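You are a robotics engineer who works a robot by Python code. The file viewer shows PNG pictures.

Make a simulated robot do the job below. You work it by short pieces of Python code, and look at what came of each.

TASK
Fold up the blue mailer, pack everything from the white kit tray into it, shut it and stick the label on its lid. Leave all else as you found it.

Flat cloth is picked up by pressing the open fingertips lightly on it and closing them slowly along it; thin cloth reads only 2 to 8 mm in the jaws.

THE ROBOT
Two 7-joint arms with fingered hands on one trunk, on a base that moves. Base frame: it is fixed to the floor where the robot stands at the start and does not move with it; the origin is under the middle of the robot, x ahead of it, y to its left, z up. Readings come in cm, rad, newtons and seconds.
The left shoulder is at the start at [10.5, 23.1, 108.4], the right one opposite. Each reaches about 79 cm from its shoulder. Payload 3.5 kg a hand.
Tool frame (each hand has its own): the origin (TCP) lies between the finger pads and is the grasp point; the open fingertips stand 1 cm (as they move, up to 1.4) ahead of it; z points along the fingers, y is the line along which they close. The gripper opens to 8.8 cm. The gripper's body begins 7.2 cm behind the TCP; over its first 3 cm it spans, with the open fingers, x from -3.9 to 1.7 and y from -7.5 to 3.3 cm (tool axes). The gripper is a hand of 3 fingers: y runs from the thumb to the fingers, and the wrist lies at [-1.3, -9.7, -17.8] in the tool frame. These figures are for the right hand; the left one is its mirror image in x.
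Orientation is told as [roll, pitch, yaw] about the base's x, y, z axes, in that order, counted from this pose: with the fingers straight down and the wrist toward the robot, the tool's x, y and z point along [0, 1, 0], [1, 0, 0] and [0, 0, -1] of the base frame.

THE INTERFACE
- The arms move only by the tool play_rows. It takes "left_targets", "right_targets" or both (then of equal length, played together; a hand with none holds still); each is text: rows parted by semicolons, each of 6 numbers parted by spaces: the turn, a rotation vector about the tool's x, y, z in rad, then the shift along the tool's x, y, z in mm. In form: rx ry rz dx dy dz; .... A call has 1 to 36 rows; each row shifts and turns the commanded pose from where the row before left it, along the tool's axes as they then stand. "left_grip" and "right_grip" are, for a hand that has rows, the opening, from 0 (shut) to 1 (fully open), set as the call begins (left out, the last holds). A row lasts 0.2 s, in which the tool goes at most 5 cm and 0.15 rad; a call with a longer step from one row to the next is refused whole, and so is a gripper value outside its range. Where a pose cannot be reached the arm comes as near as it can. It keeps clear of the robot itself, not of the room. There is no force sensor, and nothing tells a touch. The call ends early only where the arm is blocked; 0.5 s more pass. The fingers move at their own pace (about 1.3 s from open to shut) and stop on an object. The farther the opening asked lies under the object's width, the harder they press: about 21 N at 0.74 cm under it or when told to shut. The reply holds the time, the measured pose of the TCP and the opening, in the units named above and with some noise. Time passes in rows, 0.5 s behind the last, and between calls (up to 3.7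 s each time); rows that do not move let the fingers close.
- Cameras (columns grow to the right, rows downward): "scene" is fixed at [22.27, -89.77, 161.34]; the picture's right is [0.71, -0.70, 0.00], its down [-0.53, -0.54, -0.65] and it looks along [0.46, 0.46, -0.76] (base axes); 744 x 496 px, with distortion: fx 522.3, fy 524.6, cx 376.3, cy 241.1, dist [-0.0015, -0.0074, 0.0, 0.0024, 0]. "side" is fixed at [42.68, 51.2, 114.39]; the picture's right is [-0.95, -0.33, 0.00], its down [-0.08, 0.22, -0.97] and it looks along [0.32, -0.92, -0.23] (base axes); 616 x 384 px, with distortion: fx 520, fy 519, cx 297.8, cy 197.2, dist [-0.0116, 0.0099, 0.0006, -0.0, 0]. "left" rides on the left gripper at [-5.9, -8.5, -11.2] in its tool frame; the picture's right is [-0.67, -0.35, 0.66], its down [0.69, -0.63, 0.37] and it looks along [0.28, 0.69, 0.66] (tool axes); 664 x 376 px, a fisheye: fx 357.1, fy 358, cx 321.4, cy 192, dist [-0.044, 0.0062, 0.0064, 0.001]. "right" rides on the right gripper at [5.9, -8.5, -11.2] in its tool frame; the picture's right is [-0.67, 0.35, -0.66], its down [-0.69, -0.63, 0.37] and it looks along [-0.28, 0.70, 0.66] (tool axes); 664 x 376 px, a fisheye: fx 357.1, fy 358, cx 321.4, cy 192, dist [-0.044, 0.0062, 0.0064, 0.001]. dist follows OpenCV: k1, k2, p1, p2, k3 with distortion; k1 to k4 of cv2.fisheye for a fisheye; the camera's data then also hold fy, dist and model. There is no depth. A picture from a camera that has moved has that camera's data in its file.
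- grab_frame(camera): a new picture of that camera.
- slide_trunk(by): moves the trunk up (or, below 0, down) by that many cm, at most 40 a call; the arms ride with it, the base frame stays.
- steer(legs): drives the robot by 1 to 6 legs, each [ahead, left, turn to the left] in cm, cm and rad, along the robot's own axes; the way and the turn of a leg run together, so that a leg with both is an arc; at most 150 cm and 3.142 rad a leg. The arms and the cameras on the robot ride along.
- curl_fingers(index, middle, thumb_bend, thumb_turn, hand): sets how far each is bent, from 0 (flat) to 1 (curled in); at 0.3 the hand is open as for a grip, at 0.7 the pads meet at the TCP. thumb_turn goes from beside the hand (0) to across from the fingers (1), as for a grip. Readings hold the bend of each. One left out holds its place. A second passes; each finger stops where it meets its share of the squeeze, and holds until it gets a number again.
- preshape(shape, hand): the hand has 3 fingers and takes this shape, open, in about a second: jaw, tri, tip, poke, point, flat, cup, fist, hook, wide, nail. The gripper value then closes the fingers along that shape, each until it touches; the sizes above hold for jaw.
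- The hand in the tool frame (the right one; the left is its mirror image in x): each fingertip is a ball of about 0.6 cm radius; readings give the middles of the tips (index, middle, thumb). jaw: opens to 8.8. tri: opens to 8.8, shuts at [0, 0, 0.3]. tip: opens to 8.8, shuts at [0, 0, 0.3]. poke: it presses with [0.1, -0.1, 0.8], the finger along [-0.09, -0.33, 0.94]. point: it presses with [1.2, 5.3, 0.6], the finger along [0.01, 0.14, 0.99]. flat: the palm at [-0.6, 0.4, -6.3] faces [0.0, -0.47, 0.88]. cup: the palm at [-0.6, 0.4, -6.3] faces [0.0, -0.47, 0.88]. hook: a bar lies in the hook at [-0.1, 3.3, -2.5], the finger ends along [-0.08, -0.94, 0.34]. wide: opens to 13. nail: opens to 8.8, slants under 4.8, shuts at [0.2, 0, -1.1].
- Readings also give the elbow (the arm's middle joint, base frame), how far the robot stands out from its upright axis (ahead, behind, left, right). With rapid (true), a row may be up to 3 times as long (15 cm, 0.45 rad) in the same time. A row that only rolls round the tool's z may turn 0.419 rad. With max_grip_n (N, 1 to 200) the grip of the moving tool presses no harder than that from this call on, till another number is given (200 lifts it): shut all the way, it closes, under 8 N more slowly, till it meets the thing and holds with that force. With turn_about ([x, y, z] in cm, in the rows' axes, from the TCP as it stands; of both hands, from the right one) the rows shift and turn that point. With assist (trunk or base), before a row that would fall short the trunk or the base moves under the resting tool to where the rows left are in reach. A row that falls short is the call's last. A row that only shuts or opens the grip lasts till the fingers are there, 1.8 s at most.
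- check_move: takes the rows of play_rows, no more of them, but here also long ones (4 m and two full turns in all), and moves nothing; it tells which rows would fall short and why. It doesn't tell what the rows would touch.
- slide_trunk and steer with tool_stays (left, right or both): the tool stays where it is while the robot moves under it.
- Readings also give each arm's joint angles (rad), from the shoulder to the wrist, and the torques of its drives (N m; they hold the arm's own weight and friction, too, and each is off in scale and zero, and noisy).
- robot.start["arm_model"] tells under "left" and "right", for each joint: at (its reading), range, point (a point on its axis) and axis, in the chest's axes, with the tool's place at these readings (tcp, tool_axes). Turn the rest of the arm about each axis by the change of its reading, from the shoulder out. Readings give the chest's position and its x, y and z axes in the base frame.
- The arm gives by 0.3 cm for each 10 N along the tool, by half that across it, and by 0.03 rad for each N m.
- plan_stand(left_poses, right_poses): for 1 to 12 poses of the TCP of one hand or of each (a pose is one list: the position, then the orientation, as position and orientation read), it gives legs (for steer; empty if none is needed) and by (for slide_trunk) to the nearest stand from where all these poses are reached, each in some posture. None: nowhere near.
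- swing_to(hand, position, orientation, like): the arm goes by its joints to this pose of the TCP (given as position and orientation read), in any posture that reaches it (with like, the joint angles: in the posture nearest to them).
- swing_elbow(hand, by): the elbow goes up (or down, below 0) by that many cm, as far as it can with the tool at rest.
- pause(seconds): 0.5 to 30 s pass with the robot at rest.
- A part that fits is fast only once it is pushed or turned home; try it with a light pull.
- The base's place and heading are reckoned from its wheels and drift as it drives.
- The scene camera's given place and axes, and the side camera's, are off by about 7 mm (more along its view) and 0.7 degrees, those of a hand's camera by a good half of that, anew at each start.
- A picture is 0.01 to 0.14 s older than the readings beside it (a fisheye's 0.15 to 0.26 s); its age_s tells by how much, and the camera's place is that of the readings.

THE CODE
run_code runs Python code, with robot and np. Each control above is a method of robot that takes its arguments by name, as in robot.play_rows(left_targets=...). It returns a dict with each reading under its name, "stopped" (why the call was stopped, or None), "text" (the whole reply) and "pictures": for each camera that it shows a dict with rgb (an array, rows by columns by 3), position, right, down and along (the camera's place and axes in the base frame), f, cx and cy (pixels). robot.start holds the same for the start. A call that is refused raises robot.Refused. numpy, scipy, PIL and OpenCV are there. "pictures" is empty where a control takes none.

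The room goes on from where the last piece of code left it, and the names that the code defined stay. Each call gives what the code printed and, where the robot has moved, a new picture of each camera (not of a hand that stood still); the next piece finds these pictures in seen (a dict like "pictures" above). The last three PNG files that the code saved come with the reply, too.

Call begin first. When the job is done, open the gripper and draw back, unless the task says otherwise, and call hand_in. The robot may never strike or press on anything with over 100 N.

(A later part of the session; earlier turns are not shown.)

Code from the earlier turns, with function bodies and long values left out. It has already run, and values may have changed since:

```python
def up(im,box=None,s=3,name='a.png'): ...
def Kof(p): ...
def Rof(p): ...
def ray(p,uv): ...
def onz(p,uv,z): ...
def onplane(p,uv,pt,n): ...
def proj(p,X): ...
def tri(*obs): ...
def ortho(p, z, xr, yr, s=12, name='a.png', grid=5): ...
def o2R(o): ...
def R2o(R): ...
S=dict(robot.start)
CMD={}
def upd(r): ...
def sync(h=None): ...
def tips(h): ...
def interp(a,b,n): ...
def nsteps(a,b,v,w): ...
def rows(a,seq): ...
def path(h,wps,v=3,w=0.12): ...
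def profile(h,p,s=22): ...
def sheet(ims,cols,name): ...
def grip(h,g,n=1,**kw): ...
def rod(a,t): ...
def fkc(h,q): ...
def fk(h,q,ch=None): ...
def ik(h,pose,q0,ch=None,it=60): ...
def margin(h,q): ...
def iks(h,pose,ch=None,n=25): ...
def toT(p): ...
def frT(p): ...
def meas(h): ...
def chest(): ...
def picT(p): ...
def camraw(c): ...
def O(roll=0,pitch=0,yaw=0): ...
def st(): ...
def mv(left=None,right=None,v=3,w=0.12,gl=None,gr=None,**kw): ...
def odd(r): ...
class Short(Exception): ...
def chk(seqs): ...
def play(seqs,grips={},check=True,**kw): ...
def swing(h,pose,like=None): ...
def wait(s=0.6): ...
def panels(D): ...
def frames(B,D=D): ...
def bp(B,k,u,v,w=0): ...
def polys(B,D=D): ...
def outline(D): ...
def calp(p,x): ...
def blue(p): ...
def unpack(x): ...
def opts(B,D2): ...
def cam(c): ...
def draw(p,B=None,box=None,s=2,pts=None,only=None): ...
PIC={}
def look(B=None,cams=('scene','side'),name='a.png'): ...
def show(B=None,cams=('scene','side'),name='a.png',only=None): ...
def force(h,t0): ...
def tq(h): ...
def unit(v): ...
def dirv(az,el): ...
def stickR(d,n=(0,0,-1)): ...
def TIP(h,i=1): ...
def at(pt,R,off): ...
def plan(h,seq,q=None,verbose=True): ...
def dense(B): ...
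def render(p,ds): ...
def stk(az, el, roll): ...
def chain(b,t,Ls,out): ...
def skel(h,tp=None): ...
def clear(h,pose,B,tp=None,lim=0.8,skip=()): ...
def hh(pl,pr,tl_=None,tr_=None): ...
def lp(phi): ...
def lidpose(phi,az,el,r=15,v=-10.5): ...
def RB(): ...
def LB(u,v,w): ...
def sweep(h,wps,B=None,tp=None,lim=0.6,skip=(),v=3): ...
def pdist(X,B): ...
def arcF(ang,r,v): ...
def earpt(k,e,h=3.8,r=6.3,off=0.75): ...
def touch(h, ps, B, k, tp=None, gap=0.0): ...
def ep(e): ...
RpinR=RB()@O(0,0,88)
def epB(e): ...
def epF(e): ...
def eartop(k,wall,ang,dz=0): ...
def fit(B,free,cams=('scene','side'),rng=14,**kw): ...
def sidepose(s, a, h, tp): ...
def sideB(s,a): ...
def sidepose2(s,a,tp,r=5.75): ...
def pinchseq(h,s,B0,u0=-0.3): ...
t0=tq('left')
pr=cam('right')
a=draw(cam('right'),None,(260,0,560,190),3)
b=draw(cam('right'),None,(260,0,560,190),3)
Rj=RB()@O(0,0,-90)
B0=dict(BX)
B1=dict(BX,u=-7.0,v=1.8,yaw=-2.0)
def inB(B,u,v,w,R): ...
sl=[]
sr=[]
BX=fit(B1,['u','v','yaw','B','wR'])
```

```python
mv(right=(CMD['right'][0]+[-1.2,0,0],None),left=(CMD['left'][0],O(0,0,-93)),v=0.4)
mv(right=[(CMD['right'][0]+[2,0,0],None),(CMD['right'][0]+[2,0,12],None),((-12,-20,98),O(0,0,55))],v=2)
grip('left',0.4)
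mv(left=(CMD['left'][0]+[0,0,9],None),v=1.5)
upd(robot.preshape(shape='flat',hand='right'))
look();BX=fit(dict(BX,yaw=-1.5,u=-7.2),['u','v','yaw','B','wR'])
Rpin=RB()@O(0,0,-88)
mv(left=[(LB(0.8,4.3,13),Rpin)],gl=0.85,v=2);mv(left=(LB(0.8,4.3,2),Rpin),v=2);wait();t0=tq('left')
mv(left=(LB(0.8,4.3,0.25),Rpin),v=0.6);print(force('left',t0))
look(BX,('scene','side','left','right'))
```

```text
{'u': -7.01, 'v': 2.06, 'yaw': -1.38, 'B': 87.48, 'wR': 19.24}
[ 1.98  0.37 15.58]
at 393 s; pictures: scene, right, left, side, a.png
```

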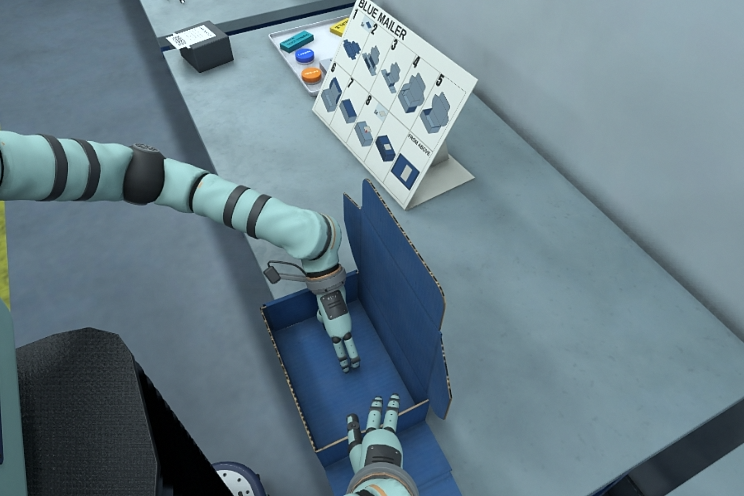

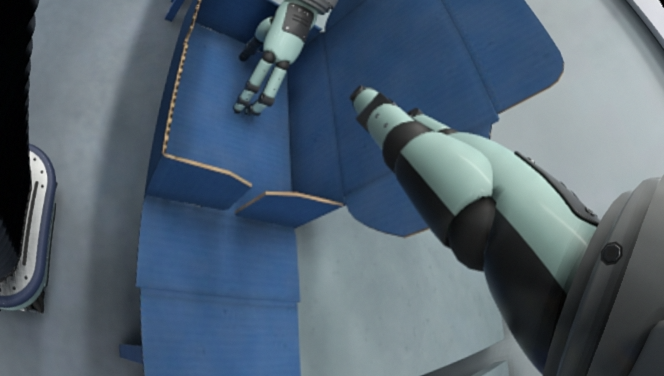

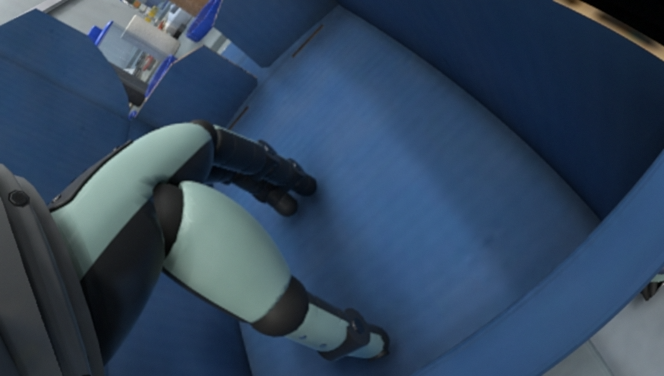

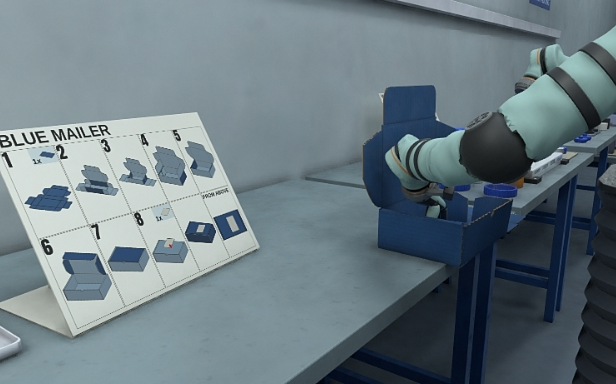

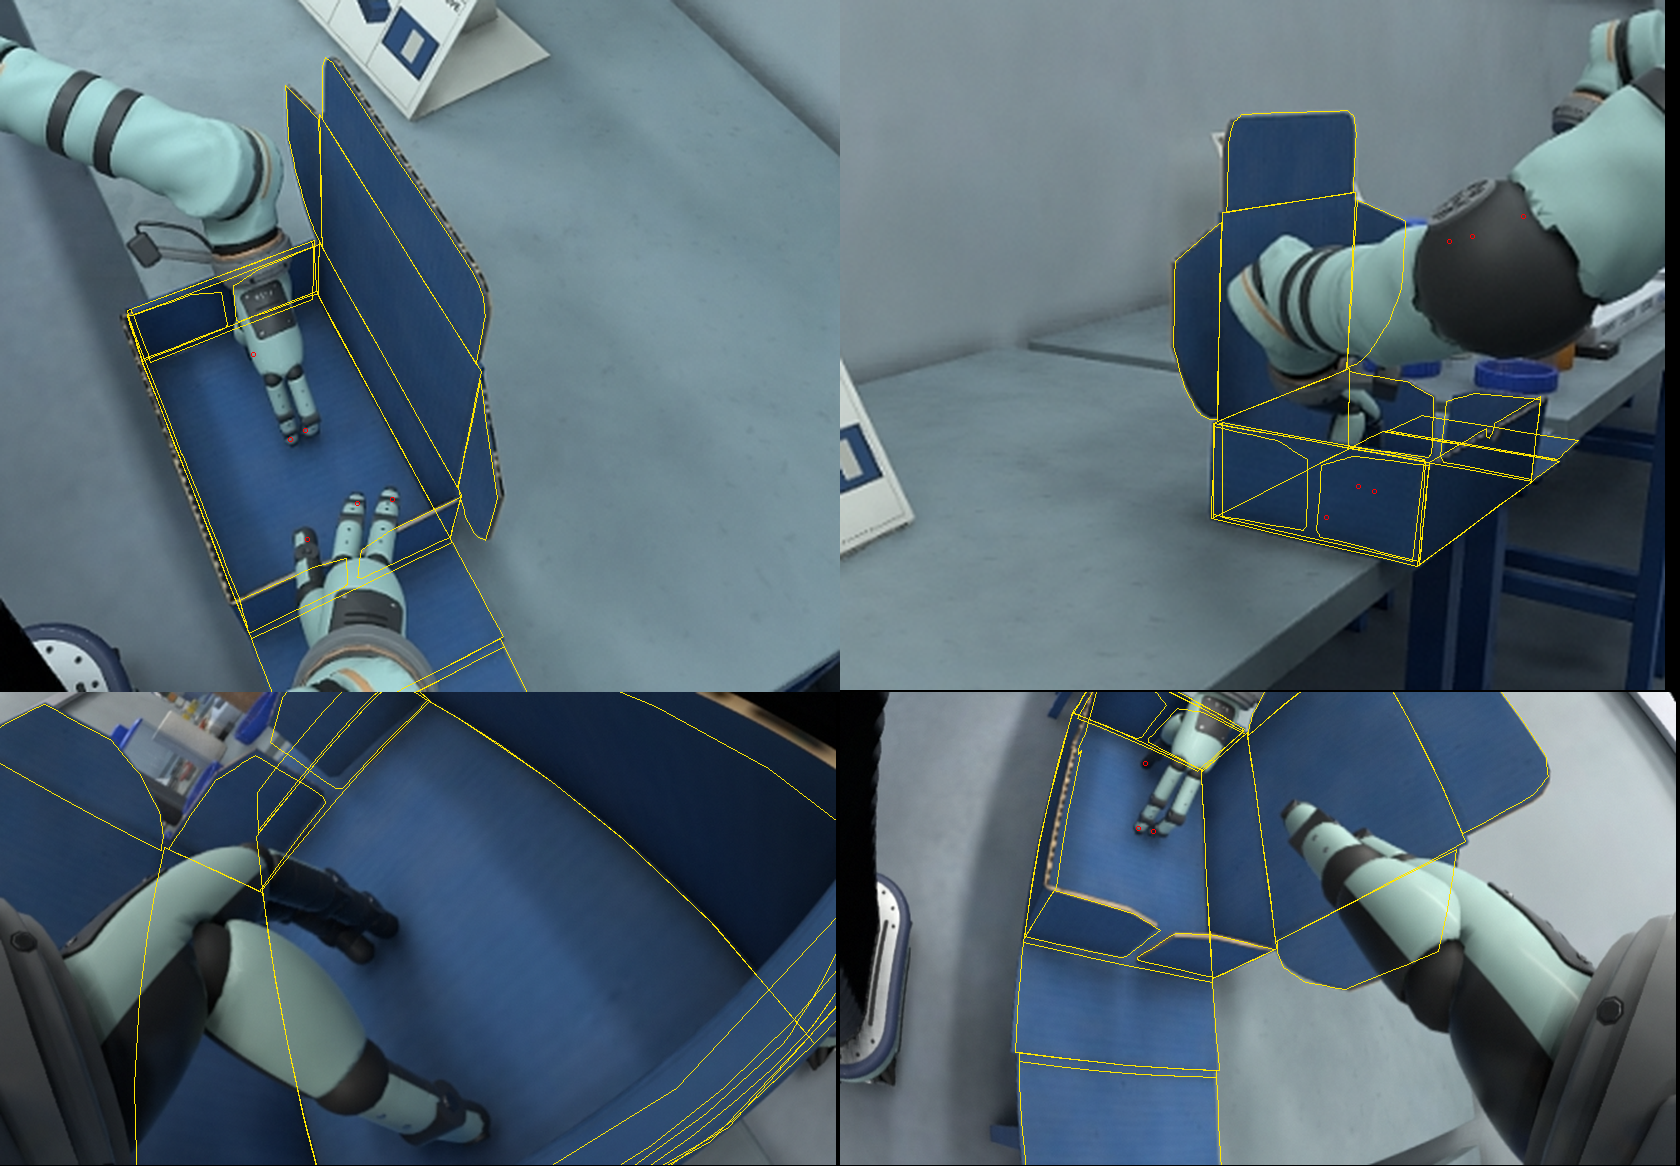

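```python
tf=TIP('right');Rs=stk(25,-28,0)
def wp(a): return at(bp(dict(BX,wR=a),'wR',22.6,-16.9,0.75),Rs,tf)
w=[wp(55),wp(35)];print(sweep('right',w),clear('right',wp(-14),dict(BX,wR=-14)))
mv(right=w,v=2)
mv(right=[wp(20),wp(0),wp(-16)],v=0.5);wait()
look();b=fit(dict(BX,wR=-5,lid=-3),['yaw','lid','wR'])
mv(right=[wp(10),wp(50)],v=1);wait()
look();BX=fit(dict(BX,wR=5),['u','yaw','lid','wR']);show(BX)
```

```text
[] middletip-wR 0.0, middle-wR 0.2
{'yaw': -1.74, 'lid': -7.48, 'wR': -3.08}
{'u': -7.08, 'yaw': -1.26, 'lid': -5.04, 'wR': 8.04}
at 400 s; pictures: scene, right, side, a.png
```

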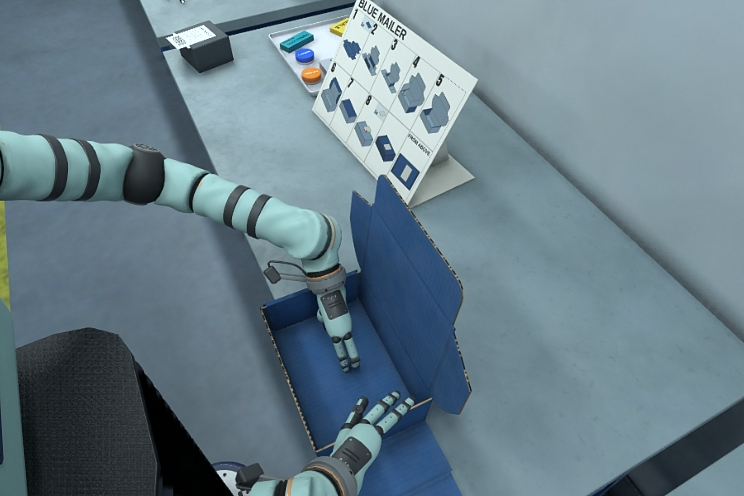

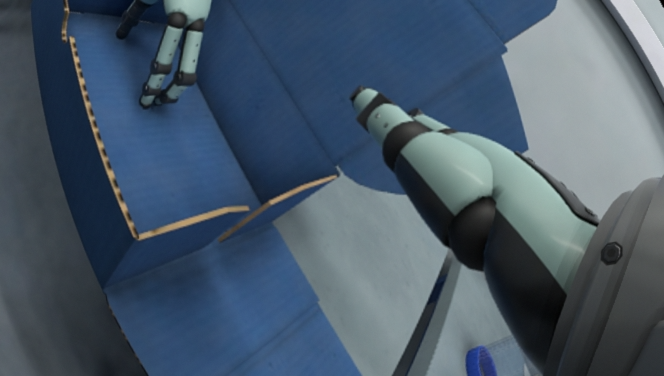

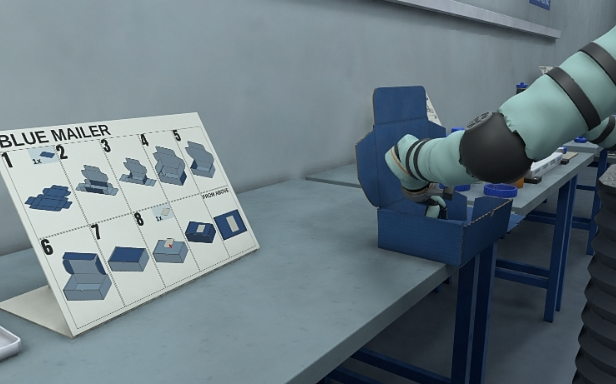

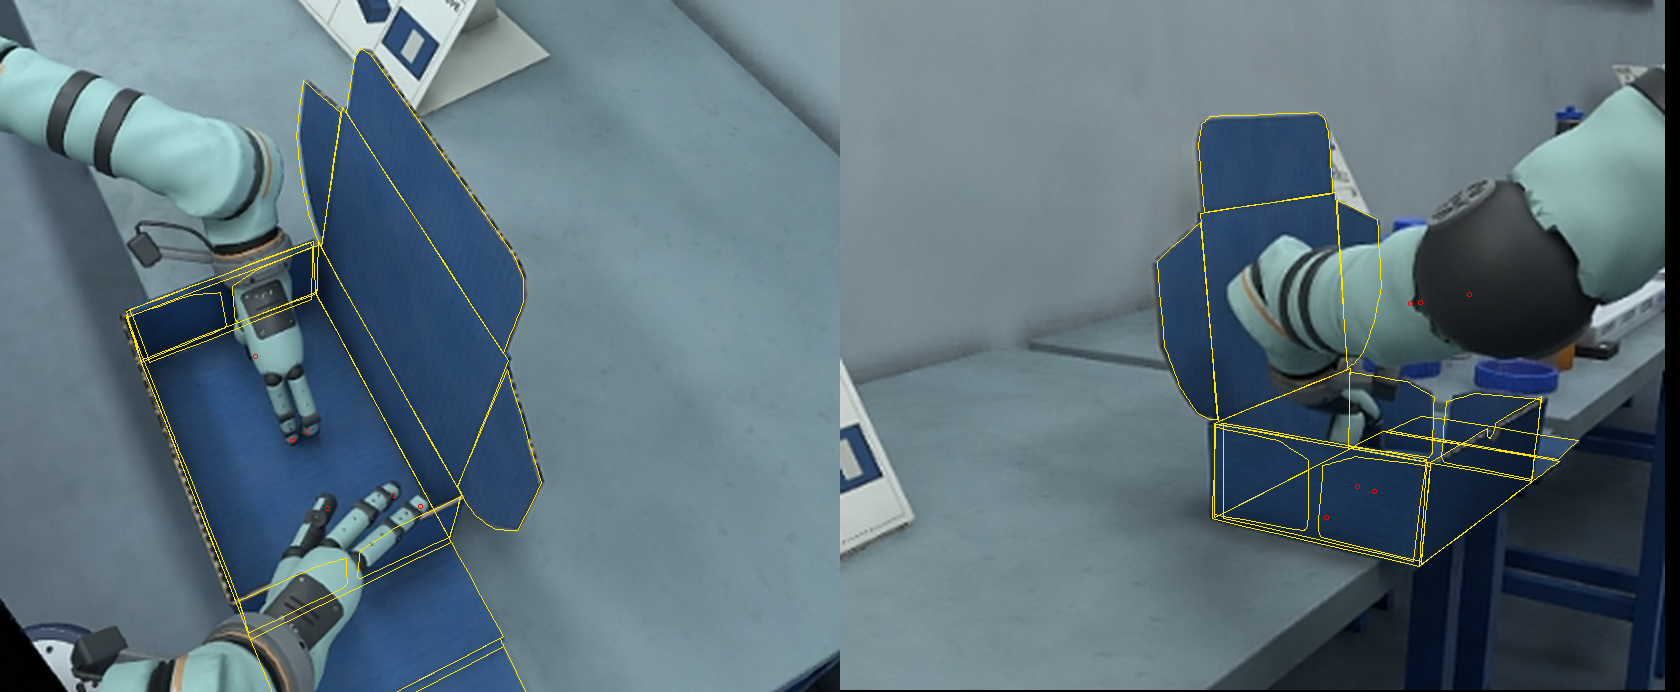

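```python
def sidepose(s,a,h,tp):
    if a<=90:
        t=np.radians(a-3.2);p=LB(np.interp(a,[12,60],[-6.5,-1]),s*(13+13.5*np.cos(t)),13.5*np.sin(t))
    else:
        t=np.radians(a-90-7.5);c=np.interp(a,[90,180],[13,12.5]);p=LB(-1,s*(c-5.75*np.sin(t)),7.85+5.75*np.cos(t))
    az=BX['yaw']-s*np.interp(a,[0,60],[76,85]);el=np.interp(a,[0,90,150,215],[-16,-20,-38,-62])
    return at(p,stk(az,el,-s*5),tp)
p0=sidepose(-1,-6,'right',tf)
w=[at((-10,-26,94),stk(55,-25,0),tf),(p0[0]+[-2,-6,8],p0[1]),(p0[0]+[-2,-6,0],p0[1]),p0]
arc=[sidepose(-1,a,'right',tf) for a in range(0,91,6)]
print(sweep('right',w));plan('right',path('right',w+arc))
mv(right=w[:3],v=2.5);mv(right=w[3:],v=1)
mv(right=arc,v=0.8);wait();print(force('left',t0))
look(sideB(-1,90),('scene','side','left','right'))
```

```text
[(14, 'middle-iR 0.3'), (15, 'middle-iR -0.6, index-iR 0.4')]
right ok margin 0.26 lowest elbow/wrist 84.8 [ 0.33  0.89 -0.44  1.64  2.25 -1.3  -0.85]
[ 0.8   0.56 17.22]
at 415 s; pictures: scene, right, side, a.png
```

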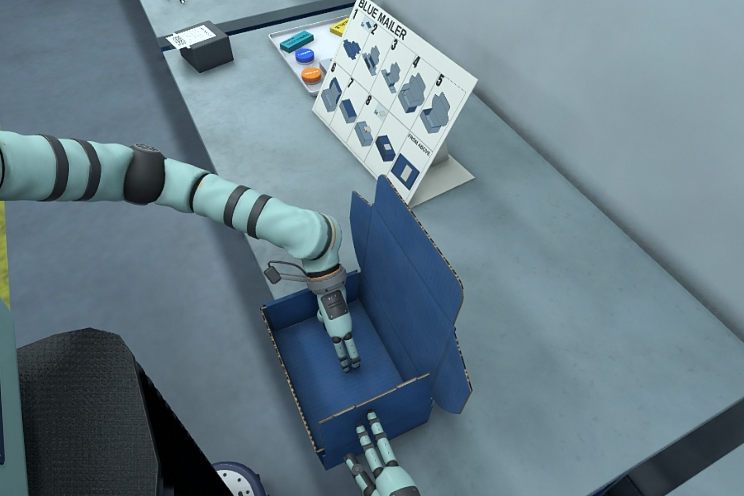

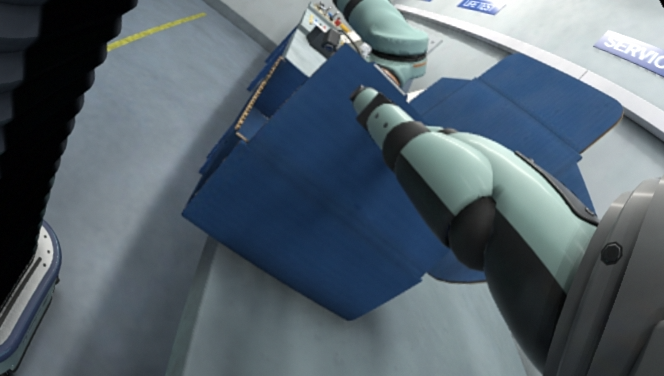

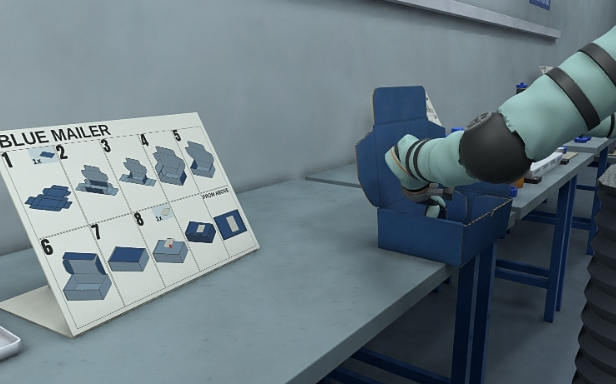

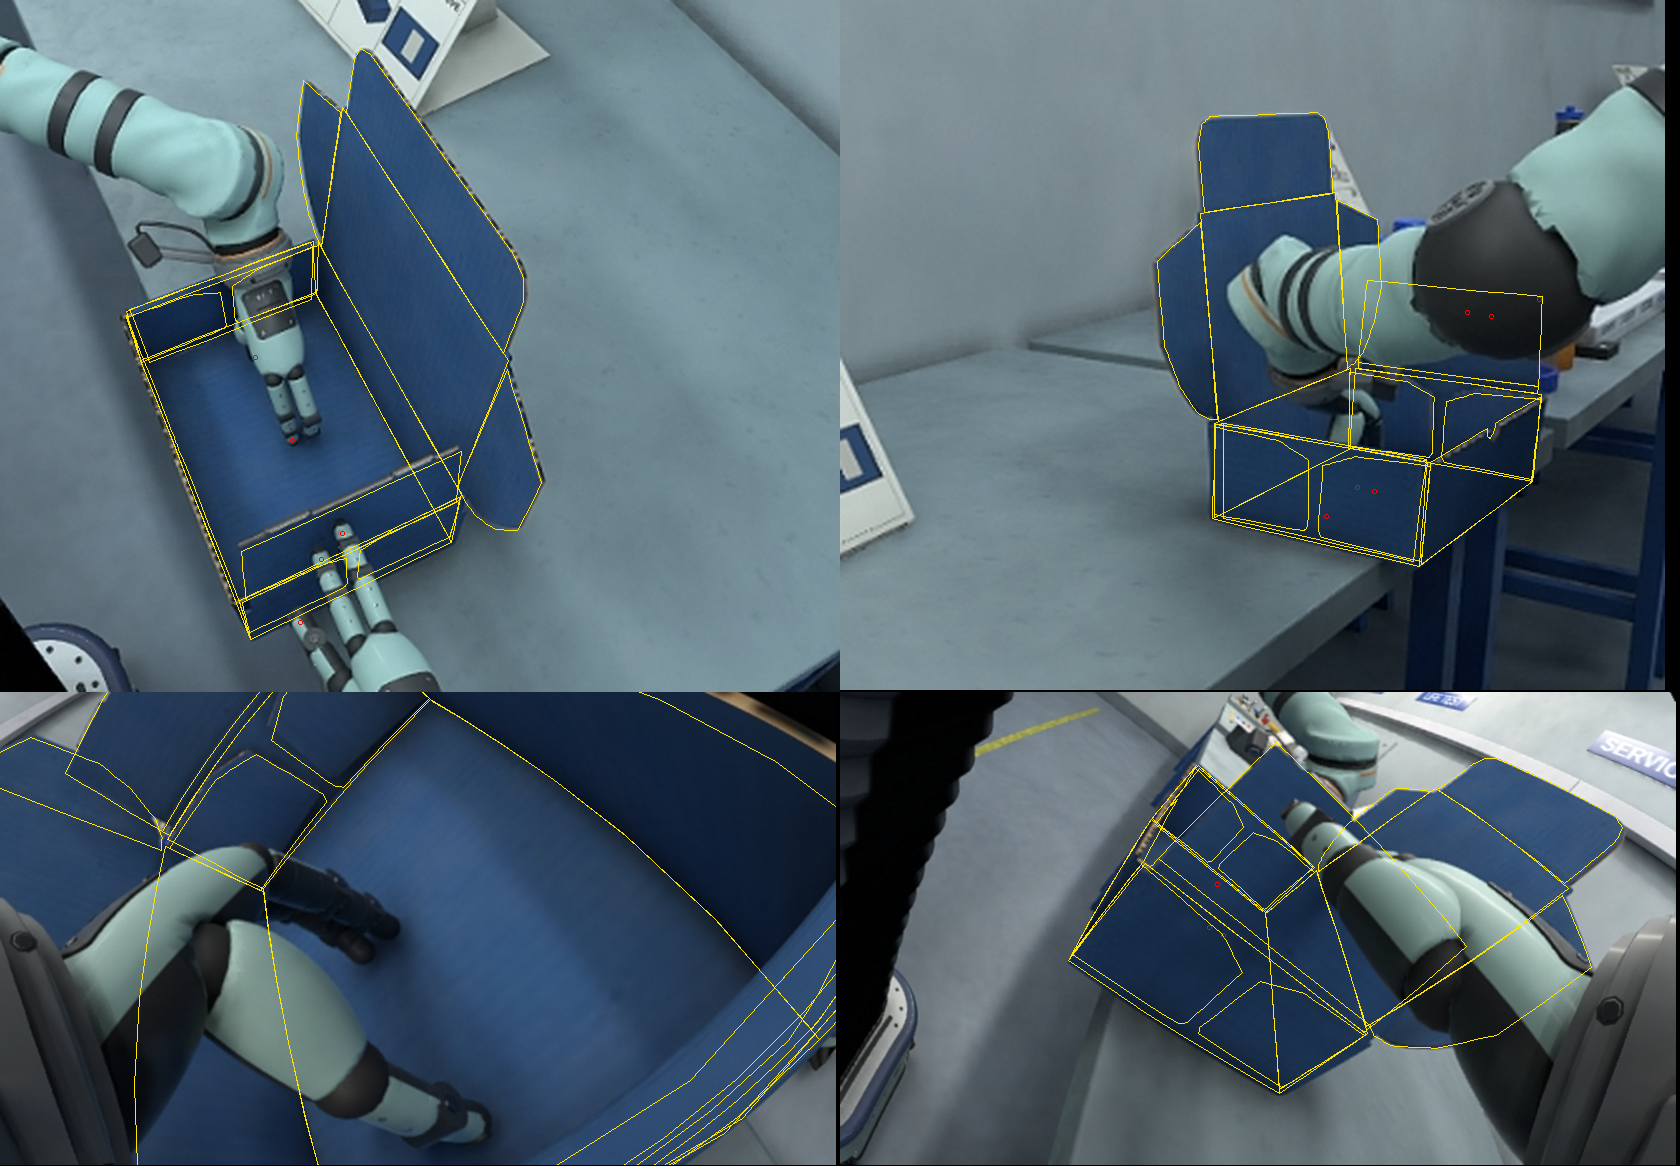

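```python
mv(right=[sidepose(-1,a,'right',tf) for a in range(100,211,10)],v=0.7);wait()
er=tips('right')[1]-(CMD['right'][0]+CMD['right'][1]@tf);print(er,force('left',t0));assert np.linalg.norm(er)<0.9
a=draw(cam('left'),sideB(-1,210),(100,0,500,220),2)
mv(right=[sidepose2(-1,a_,tf) for a_ in (218,226,234,242,250)],v=0.5,w=0.08);wait()
b=draw(cam('left'),sideB(-1,250),(100,0,500,220),2);sheet([a,b],2,'b.png')
mv(right=[sidepose2(-1,a_,tf) for a_ in (240,230,220,210)]+[sidepose(-1,a_,'right',tf) for a_ in(195,180,165,150)],v=0.8,w=0.08)
mv(right=[(CMD['right'][0]+[0,-3,5],CMD['right'][1]),(LB(-0.5,-14,19),RB()@O(0,-15,88))],v=2)
upd(robot.preshape(shape='jaw',hand='right'));wait()
BX.update(sR=87,tR=54,iR=54)
look();BX=fit(BX,['u','v','yaw','lid'])
look(BX,('scene','side','left','right'))
```

```text
[-0.41  0.11  0.54] [ 1.28  0.   16.72]
{'u': -7.21, 'v': 2.06, 'yaw': -1.26, 'lid': -4.08}
at 430 s; pictures: scene, right, side, b.png, a.png
```

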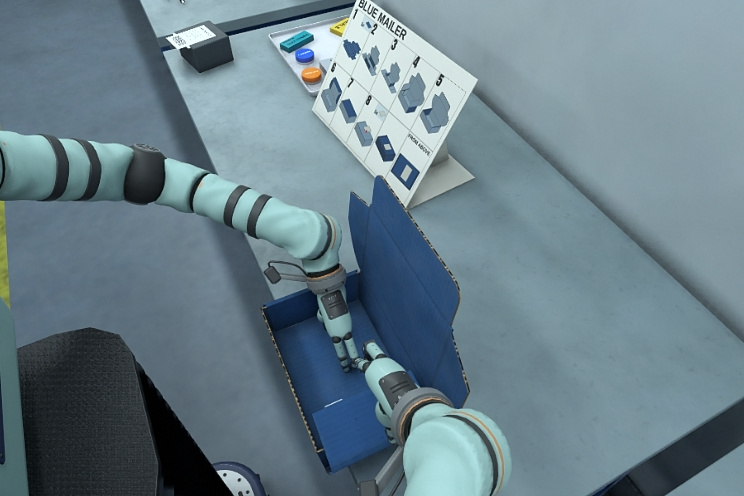

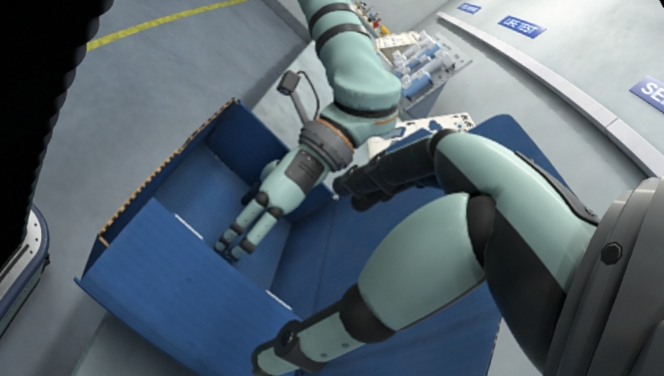

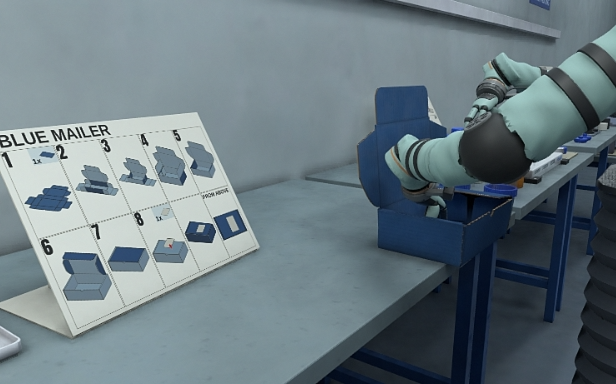

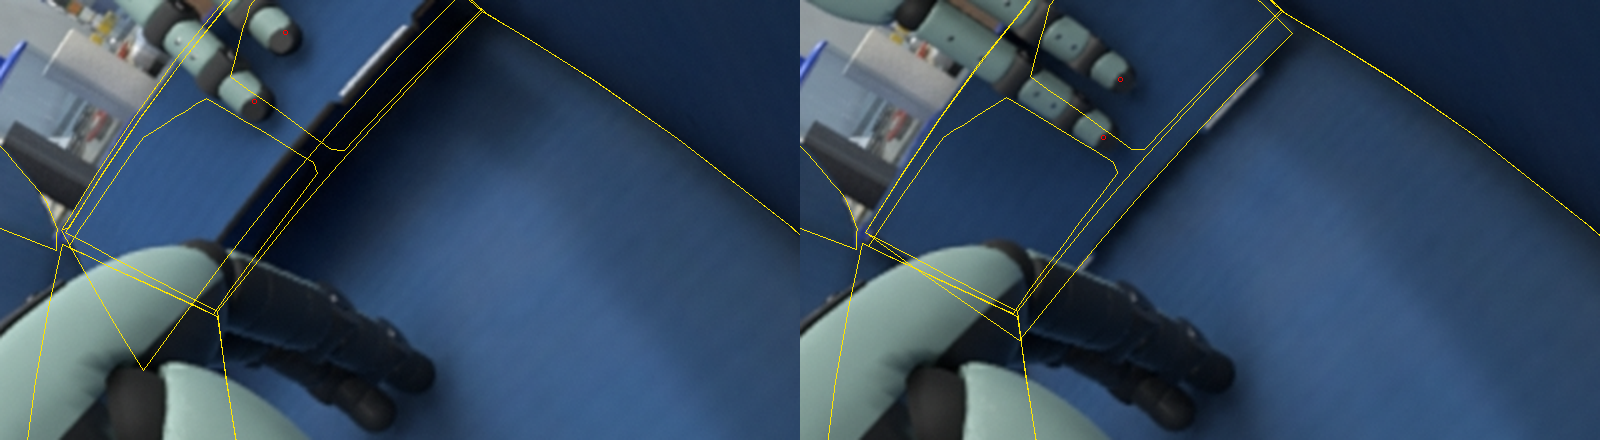

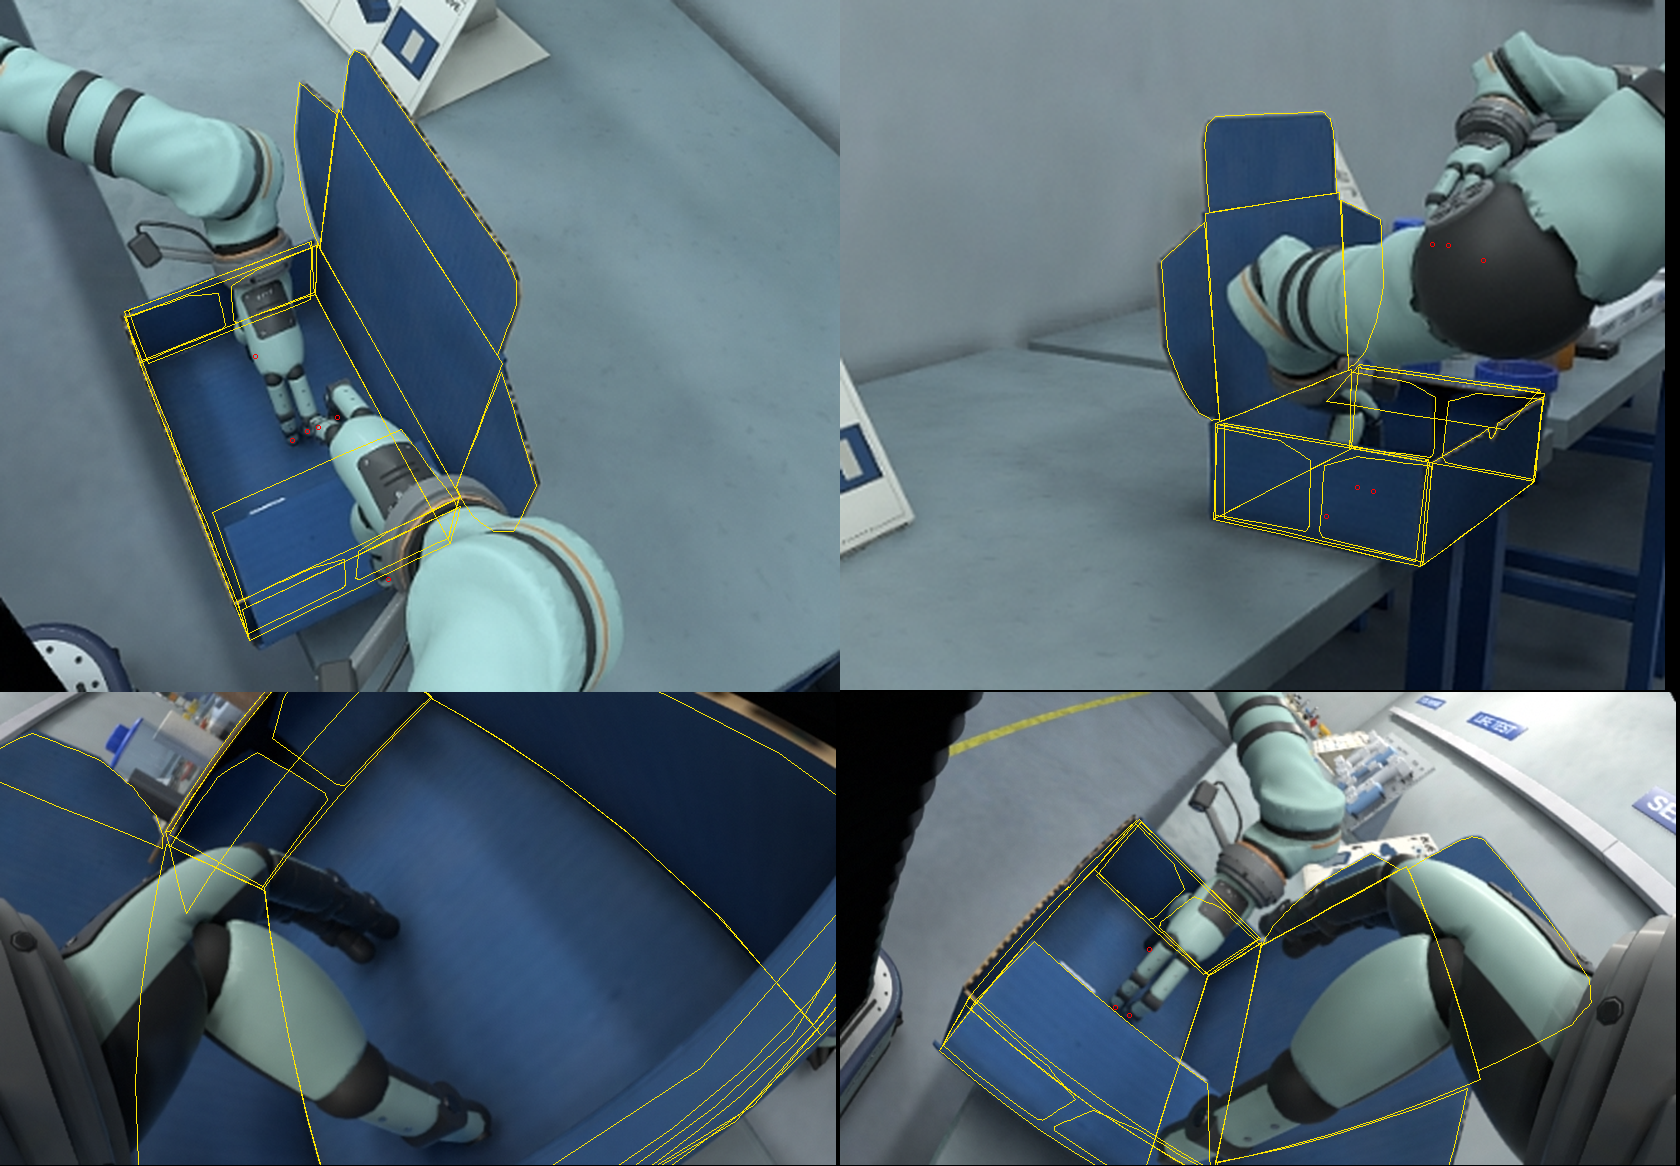

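```python
def loc(X): return (np.array(X)-LB(0,0,0))@RB()
for a,b in[((330,473),(77,279)),((311,411.5),(153,198))]:
    X,e=tri((PIC['scene'],a),(PIC['right'],b));print(loc(X),e)
b=dict(BX,sR=68,tR=51,iR=51);print(loc(bp(b,'sR',-8.4,-20.8)),loc(bp(b,'iR',-7.8,-29.1)))
show(b,('scene','right'),only=('sR','tR','iR'))
```

```text
[ -8.3  -16.32   8.19] [0.03, 0.03]
[-7.68 -7.6   8.47] [0.1, 0.1]
[ -8.4  -15.92   7.23] [-7.8  -8.05  9.09]
at 430 s; pictures: a.png
```

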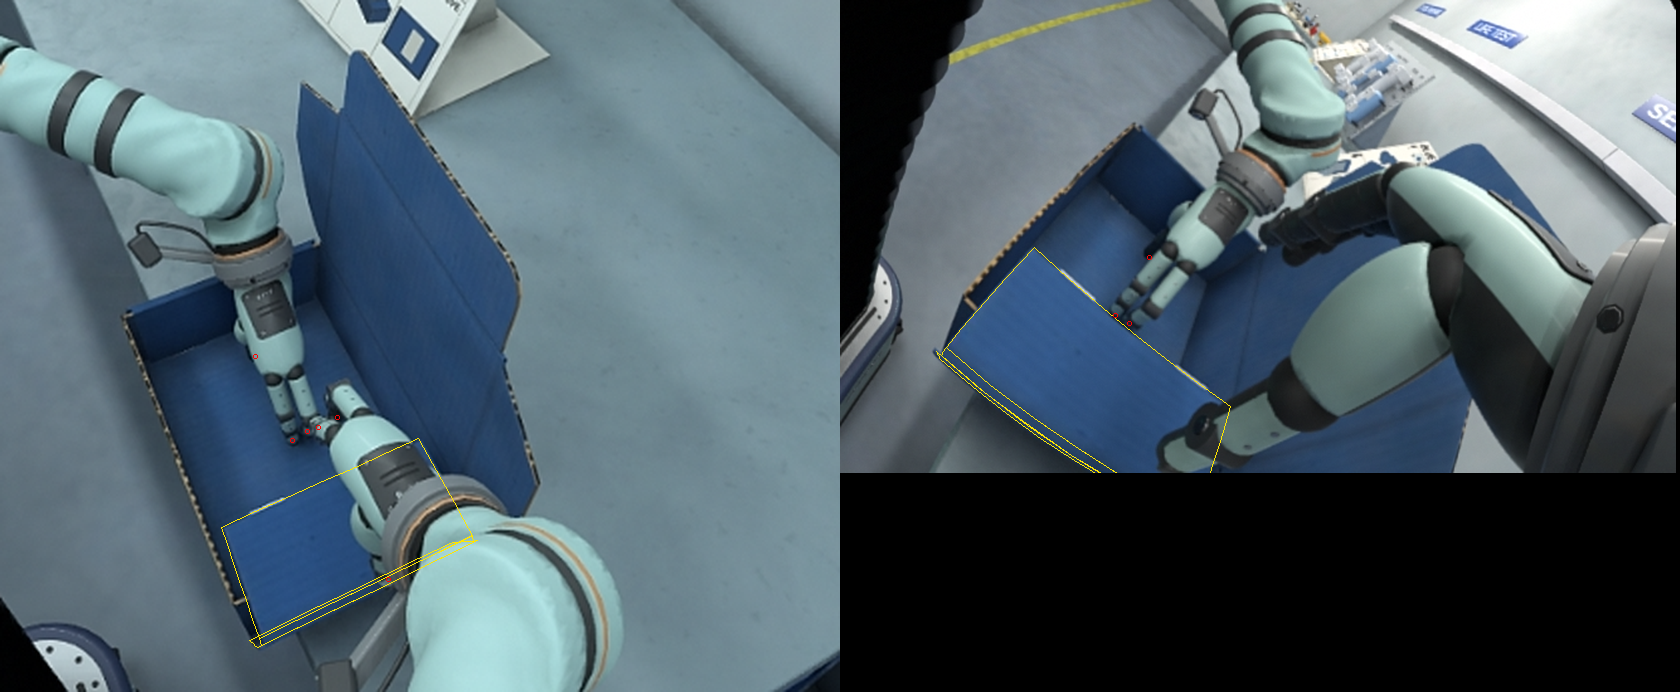

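```python
def thumbpose(s,v,z,pitch,g,u0=-0.3): return at(LB(u0,s*v,z),RB()@O(0,pitch,-s*90),(0,-(8.8*g+1.2)/2,0.1))
mv(right=[thumbpose(-1,18,12,-25,.7),thumbpose(-1,18,6.3,-25,.7)],gr=0.7,v=1.5)
mv(right=[thumbpose(-1,16,6,-25,.7),thumbpose(-1,13.9,5.7,-20,.7)],v=0.6)
a=draw(cam('left'),None,(100,0,500,220),2)
mv(right=[thumbpose(-1,13.9,5.7,0,.62)],gr=0.62,v=0.6,w=0.06)
for g,z in[(0.55,4.5),(0.47,3.7),(0.38,3.0),(0.28,2.6)]:
    mv(right=thumbpose(-1,13.8,z,0,g),gr=g,v=0.45);print(g,S['right_gripper_width'],loc(tips('right'))[:,1])
mv(right=(LB(-0.3,-12.4,2.5),RB()@O(0,0,90)),gr=0,v=0.25);wait(1);print(S['right_gripper_width'],loc(tips('right'))[:,1])
b=draw(cam('left'),None,(100,0,500,220),2)
for pt in(-5,-10,-15):
    mv(right=(LB(-0.3,-12.5,2.5),RB()@O(0,pt,90)),w=0.04);wait(1)
    print(pt,S['right_gripper_width'],loc(tips('right'))[:,1:].ravel())
c=draw(cam('left'),None,(100,0,500,220),2);sheet([a,b,c],2,'a.png')
```

```text
0.55 4.07 [ -8.42  -8.39 -13.91]
0.47 3.79 [ -8.91  -8.91 -13.93]
0.38 3.02 [ -9.83  -9.83 -13.81]
0.28 2.41 [-10.67 -10.53 -13.76]
2.12 [-10.79 -10.68 -13.93]
-5 2.03 [-11.01   2.94 -11.02   3.15 -13.79   2.91]
-10 2.01 [-11.28   3.   -11.37   3.18 -13.81   2.85]
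-15 1.87 [-11.51   3.1  -11.49   3.15 -13.78   2.54]
at 450 s; pictures: scene, right, side, a.png
```

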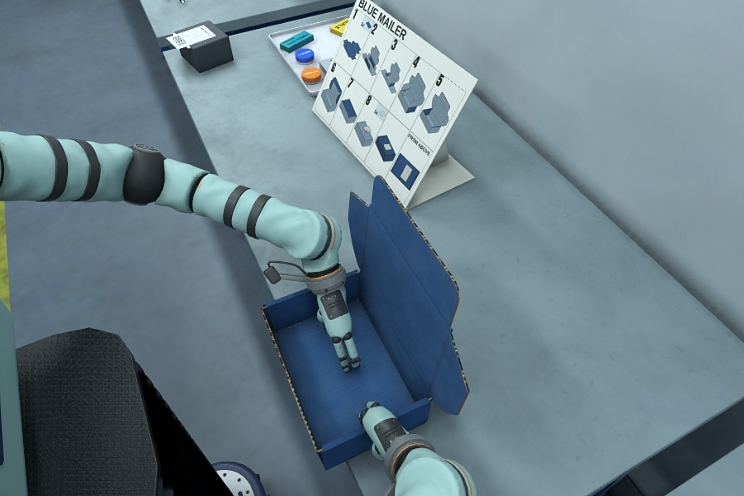

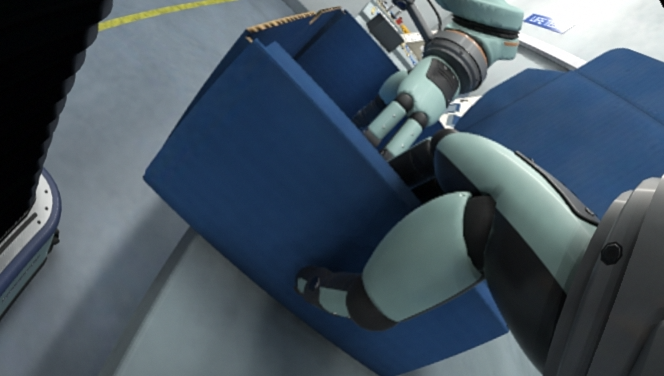

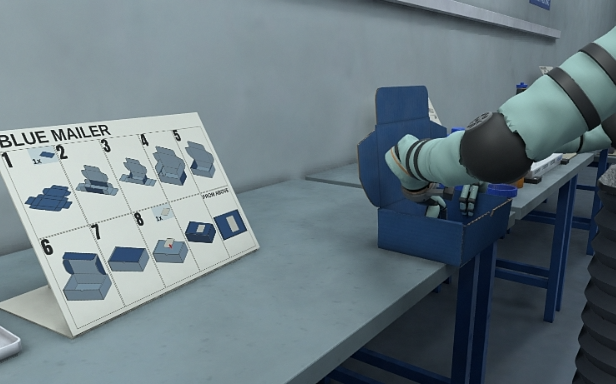

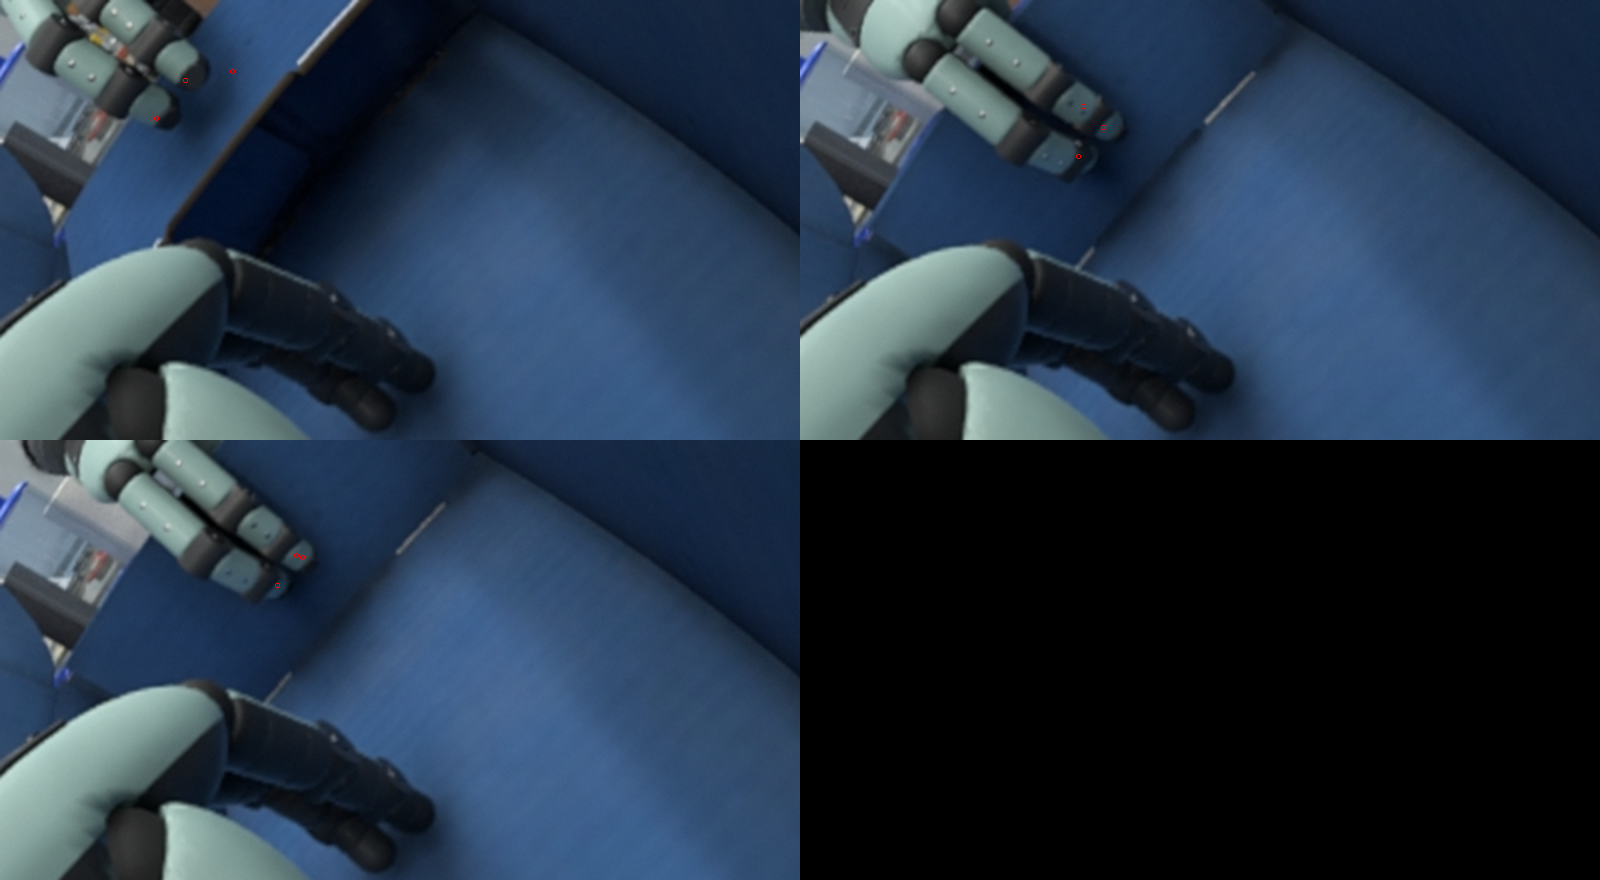

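```python
for pt,v_ in((-20,-12.45),(-20,-12.2),(-24,-12.3)):
    mv(right=(LB(-0.3,v_,2.5),RB()@O(0,pt,90)),w=0.04);wait(1)
    print(pt,S['right_gripper_width'],loc(tips('right'))[:,1:].ravel())
    if S['right_gripper_width']<1.35: break
draw(cam('left'),None,(100,0,500,220),3).save('a.png')
```

```text
-20 1.84 [-12.02   3.1  -12.01   3.3  -13.71   2.54]
-20 1.83 [-11.87   3.14 -11.89   3.39 -13.54   2.68]
-24 1.81 [-11.86   3.21 -11.88   3.4  -13.56   2.58]
at 455 s; pictures: scene, right, side, a.png
```

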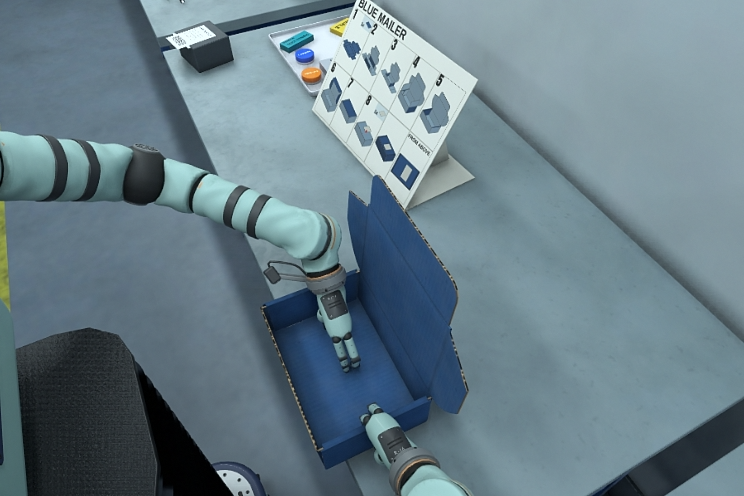

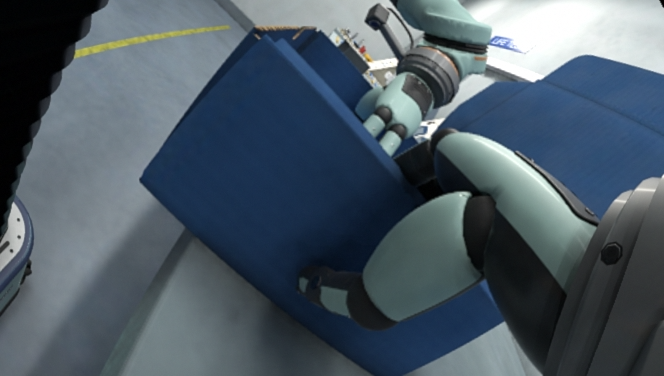

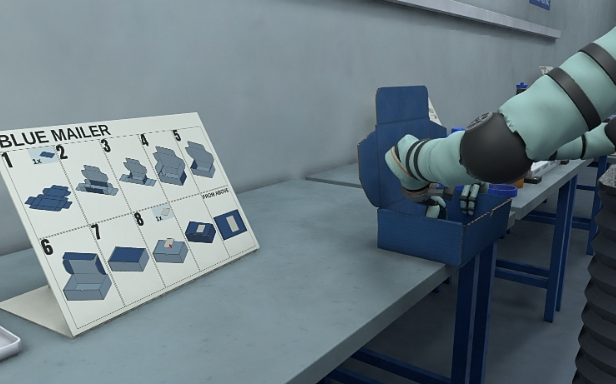

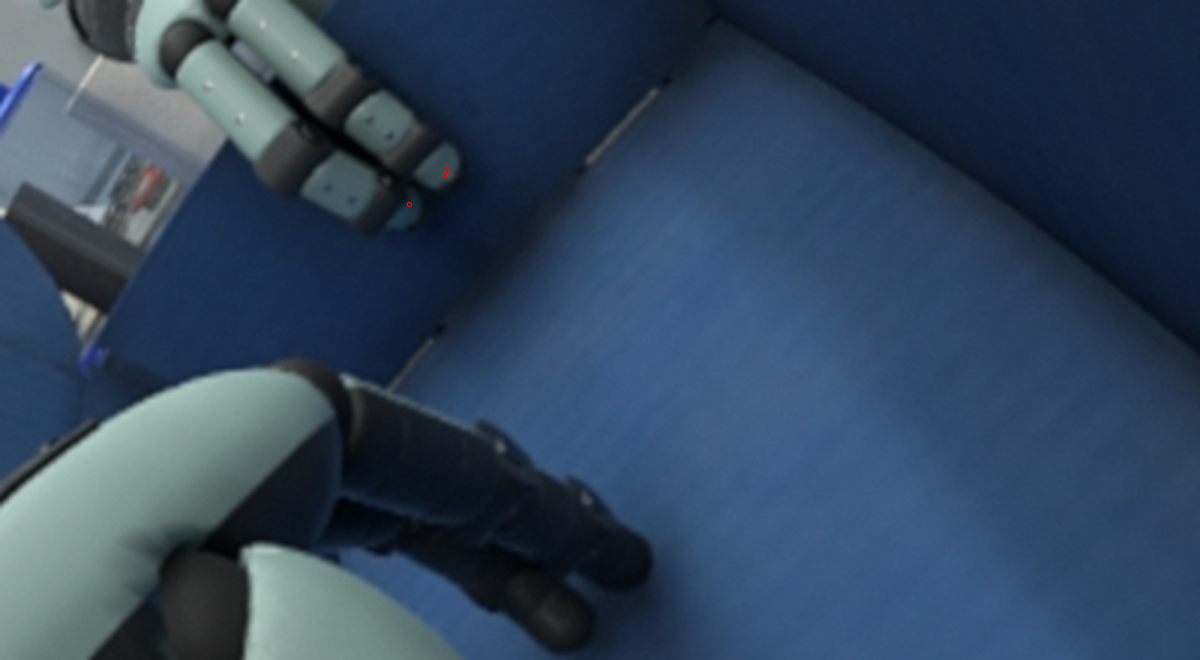

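```python
mv(right=(LB(-0.3,-12.55,2.5),RB()@O(0,3,90)),w=0.05);wait(0.6);print(S['right_gripper_width'])
mv(right=(LB(-0.3,-12.2,2.7),RB()@O(0,0,90)),gr=0.35,v=0.15);wait(1)
mv(right=[(LB(-0.3,-12.4,11),None),(LB(-3,-20,18),O(0,10,60))],v=2)
draw(cam('left'),None,(100,0,500,220),3).save('b.png')
mv(left=[(LB(0.8,4.3,11),None),(LB(-3,20,18),O(0,10,-60))],v=2);wait()
BX.update(sR=90,tR=90,iR=90)
look();BX=fit(BX,['u','v','yaw','lid','wR','wL'])
look(None,('scene','side','left','right'))
```

```text
1.04
{'u': -7.09, 'v': 2.19, 'yaw': -1.5, 'lid': -3.12, 'wR': 8.52, 'wL': 0.48}
at 466 s; pictures: scene, right, left, side, b.png, a.png
```

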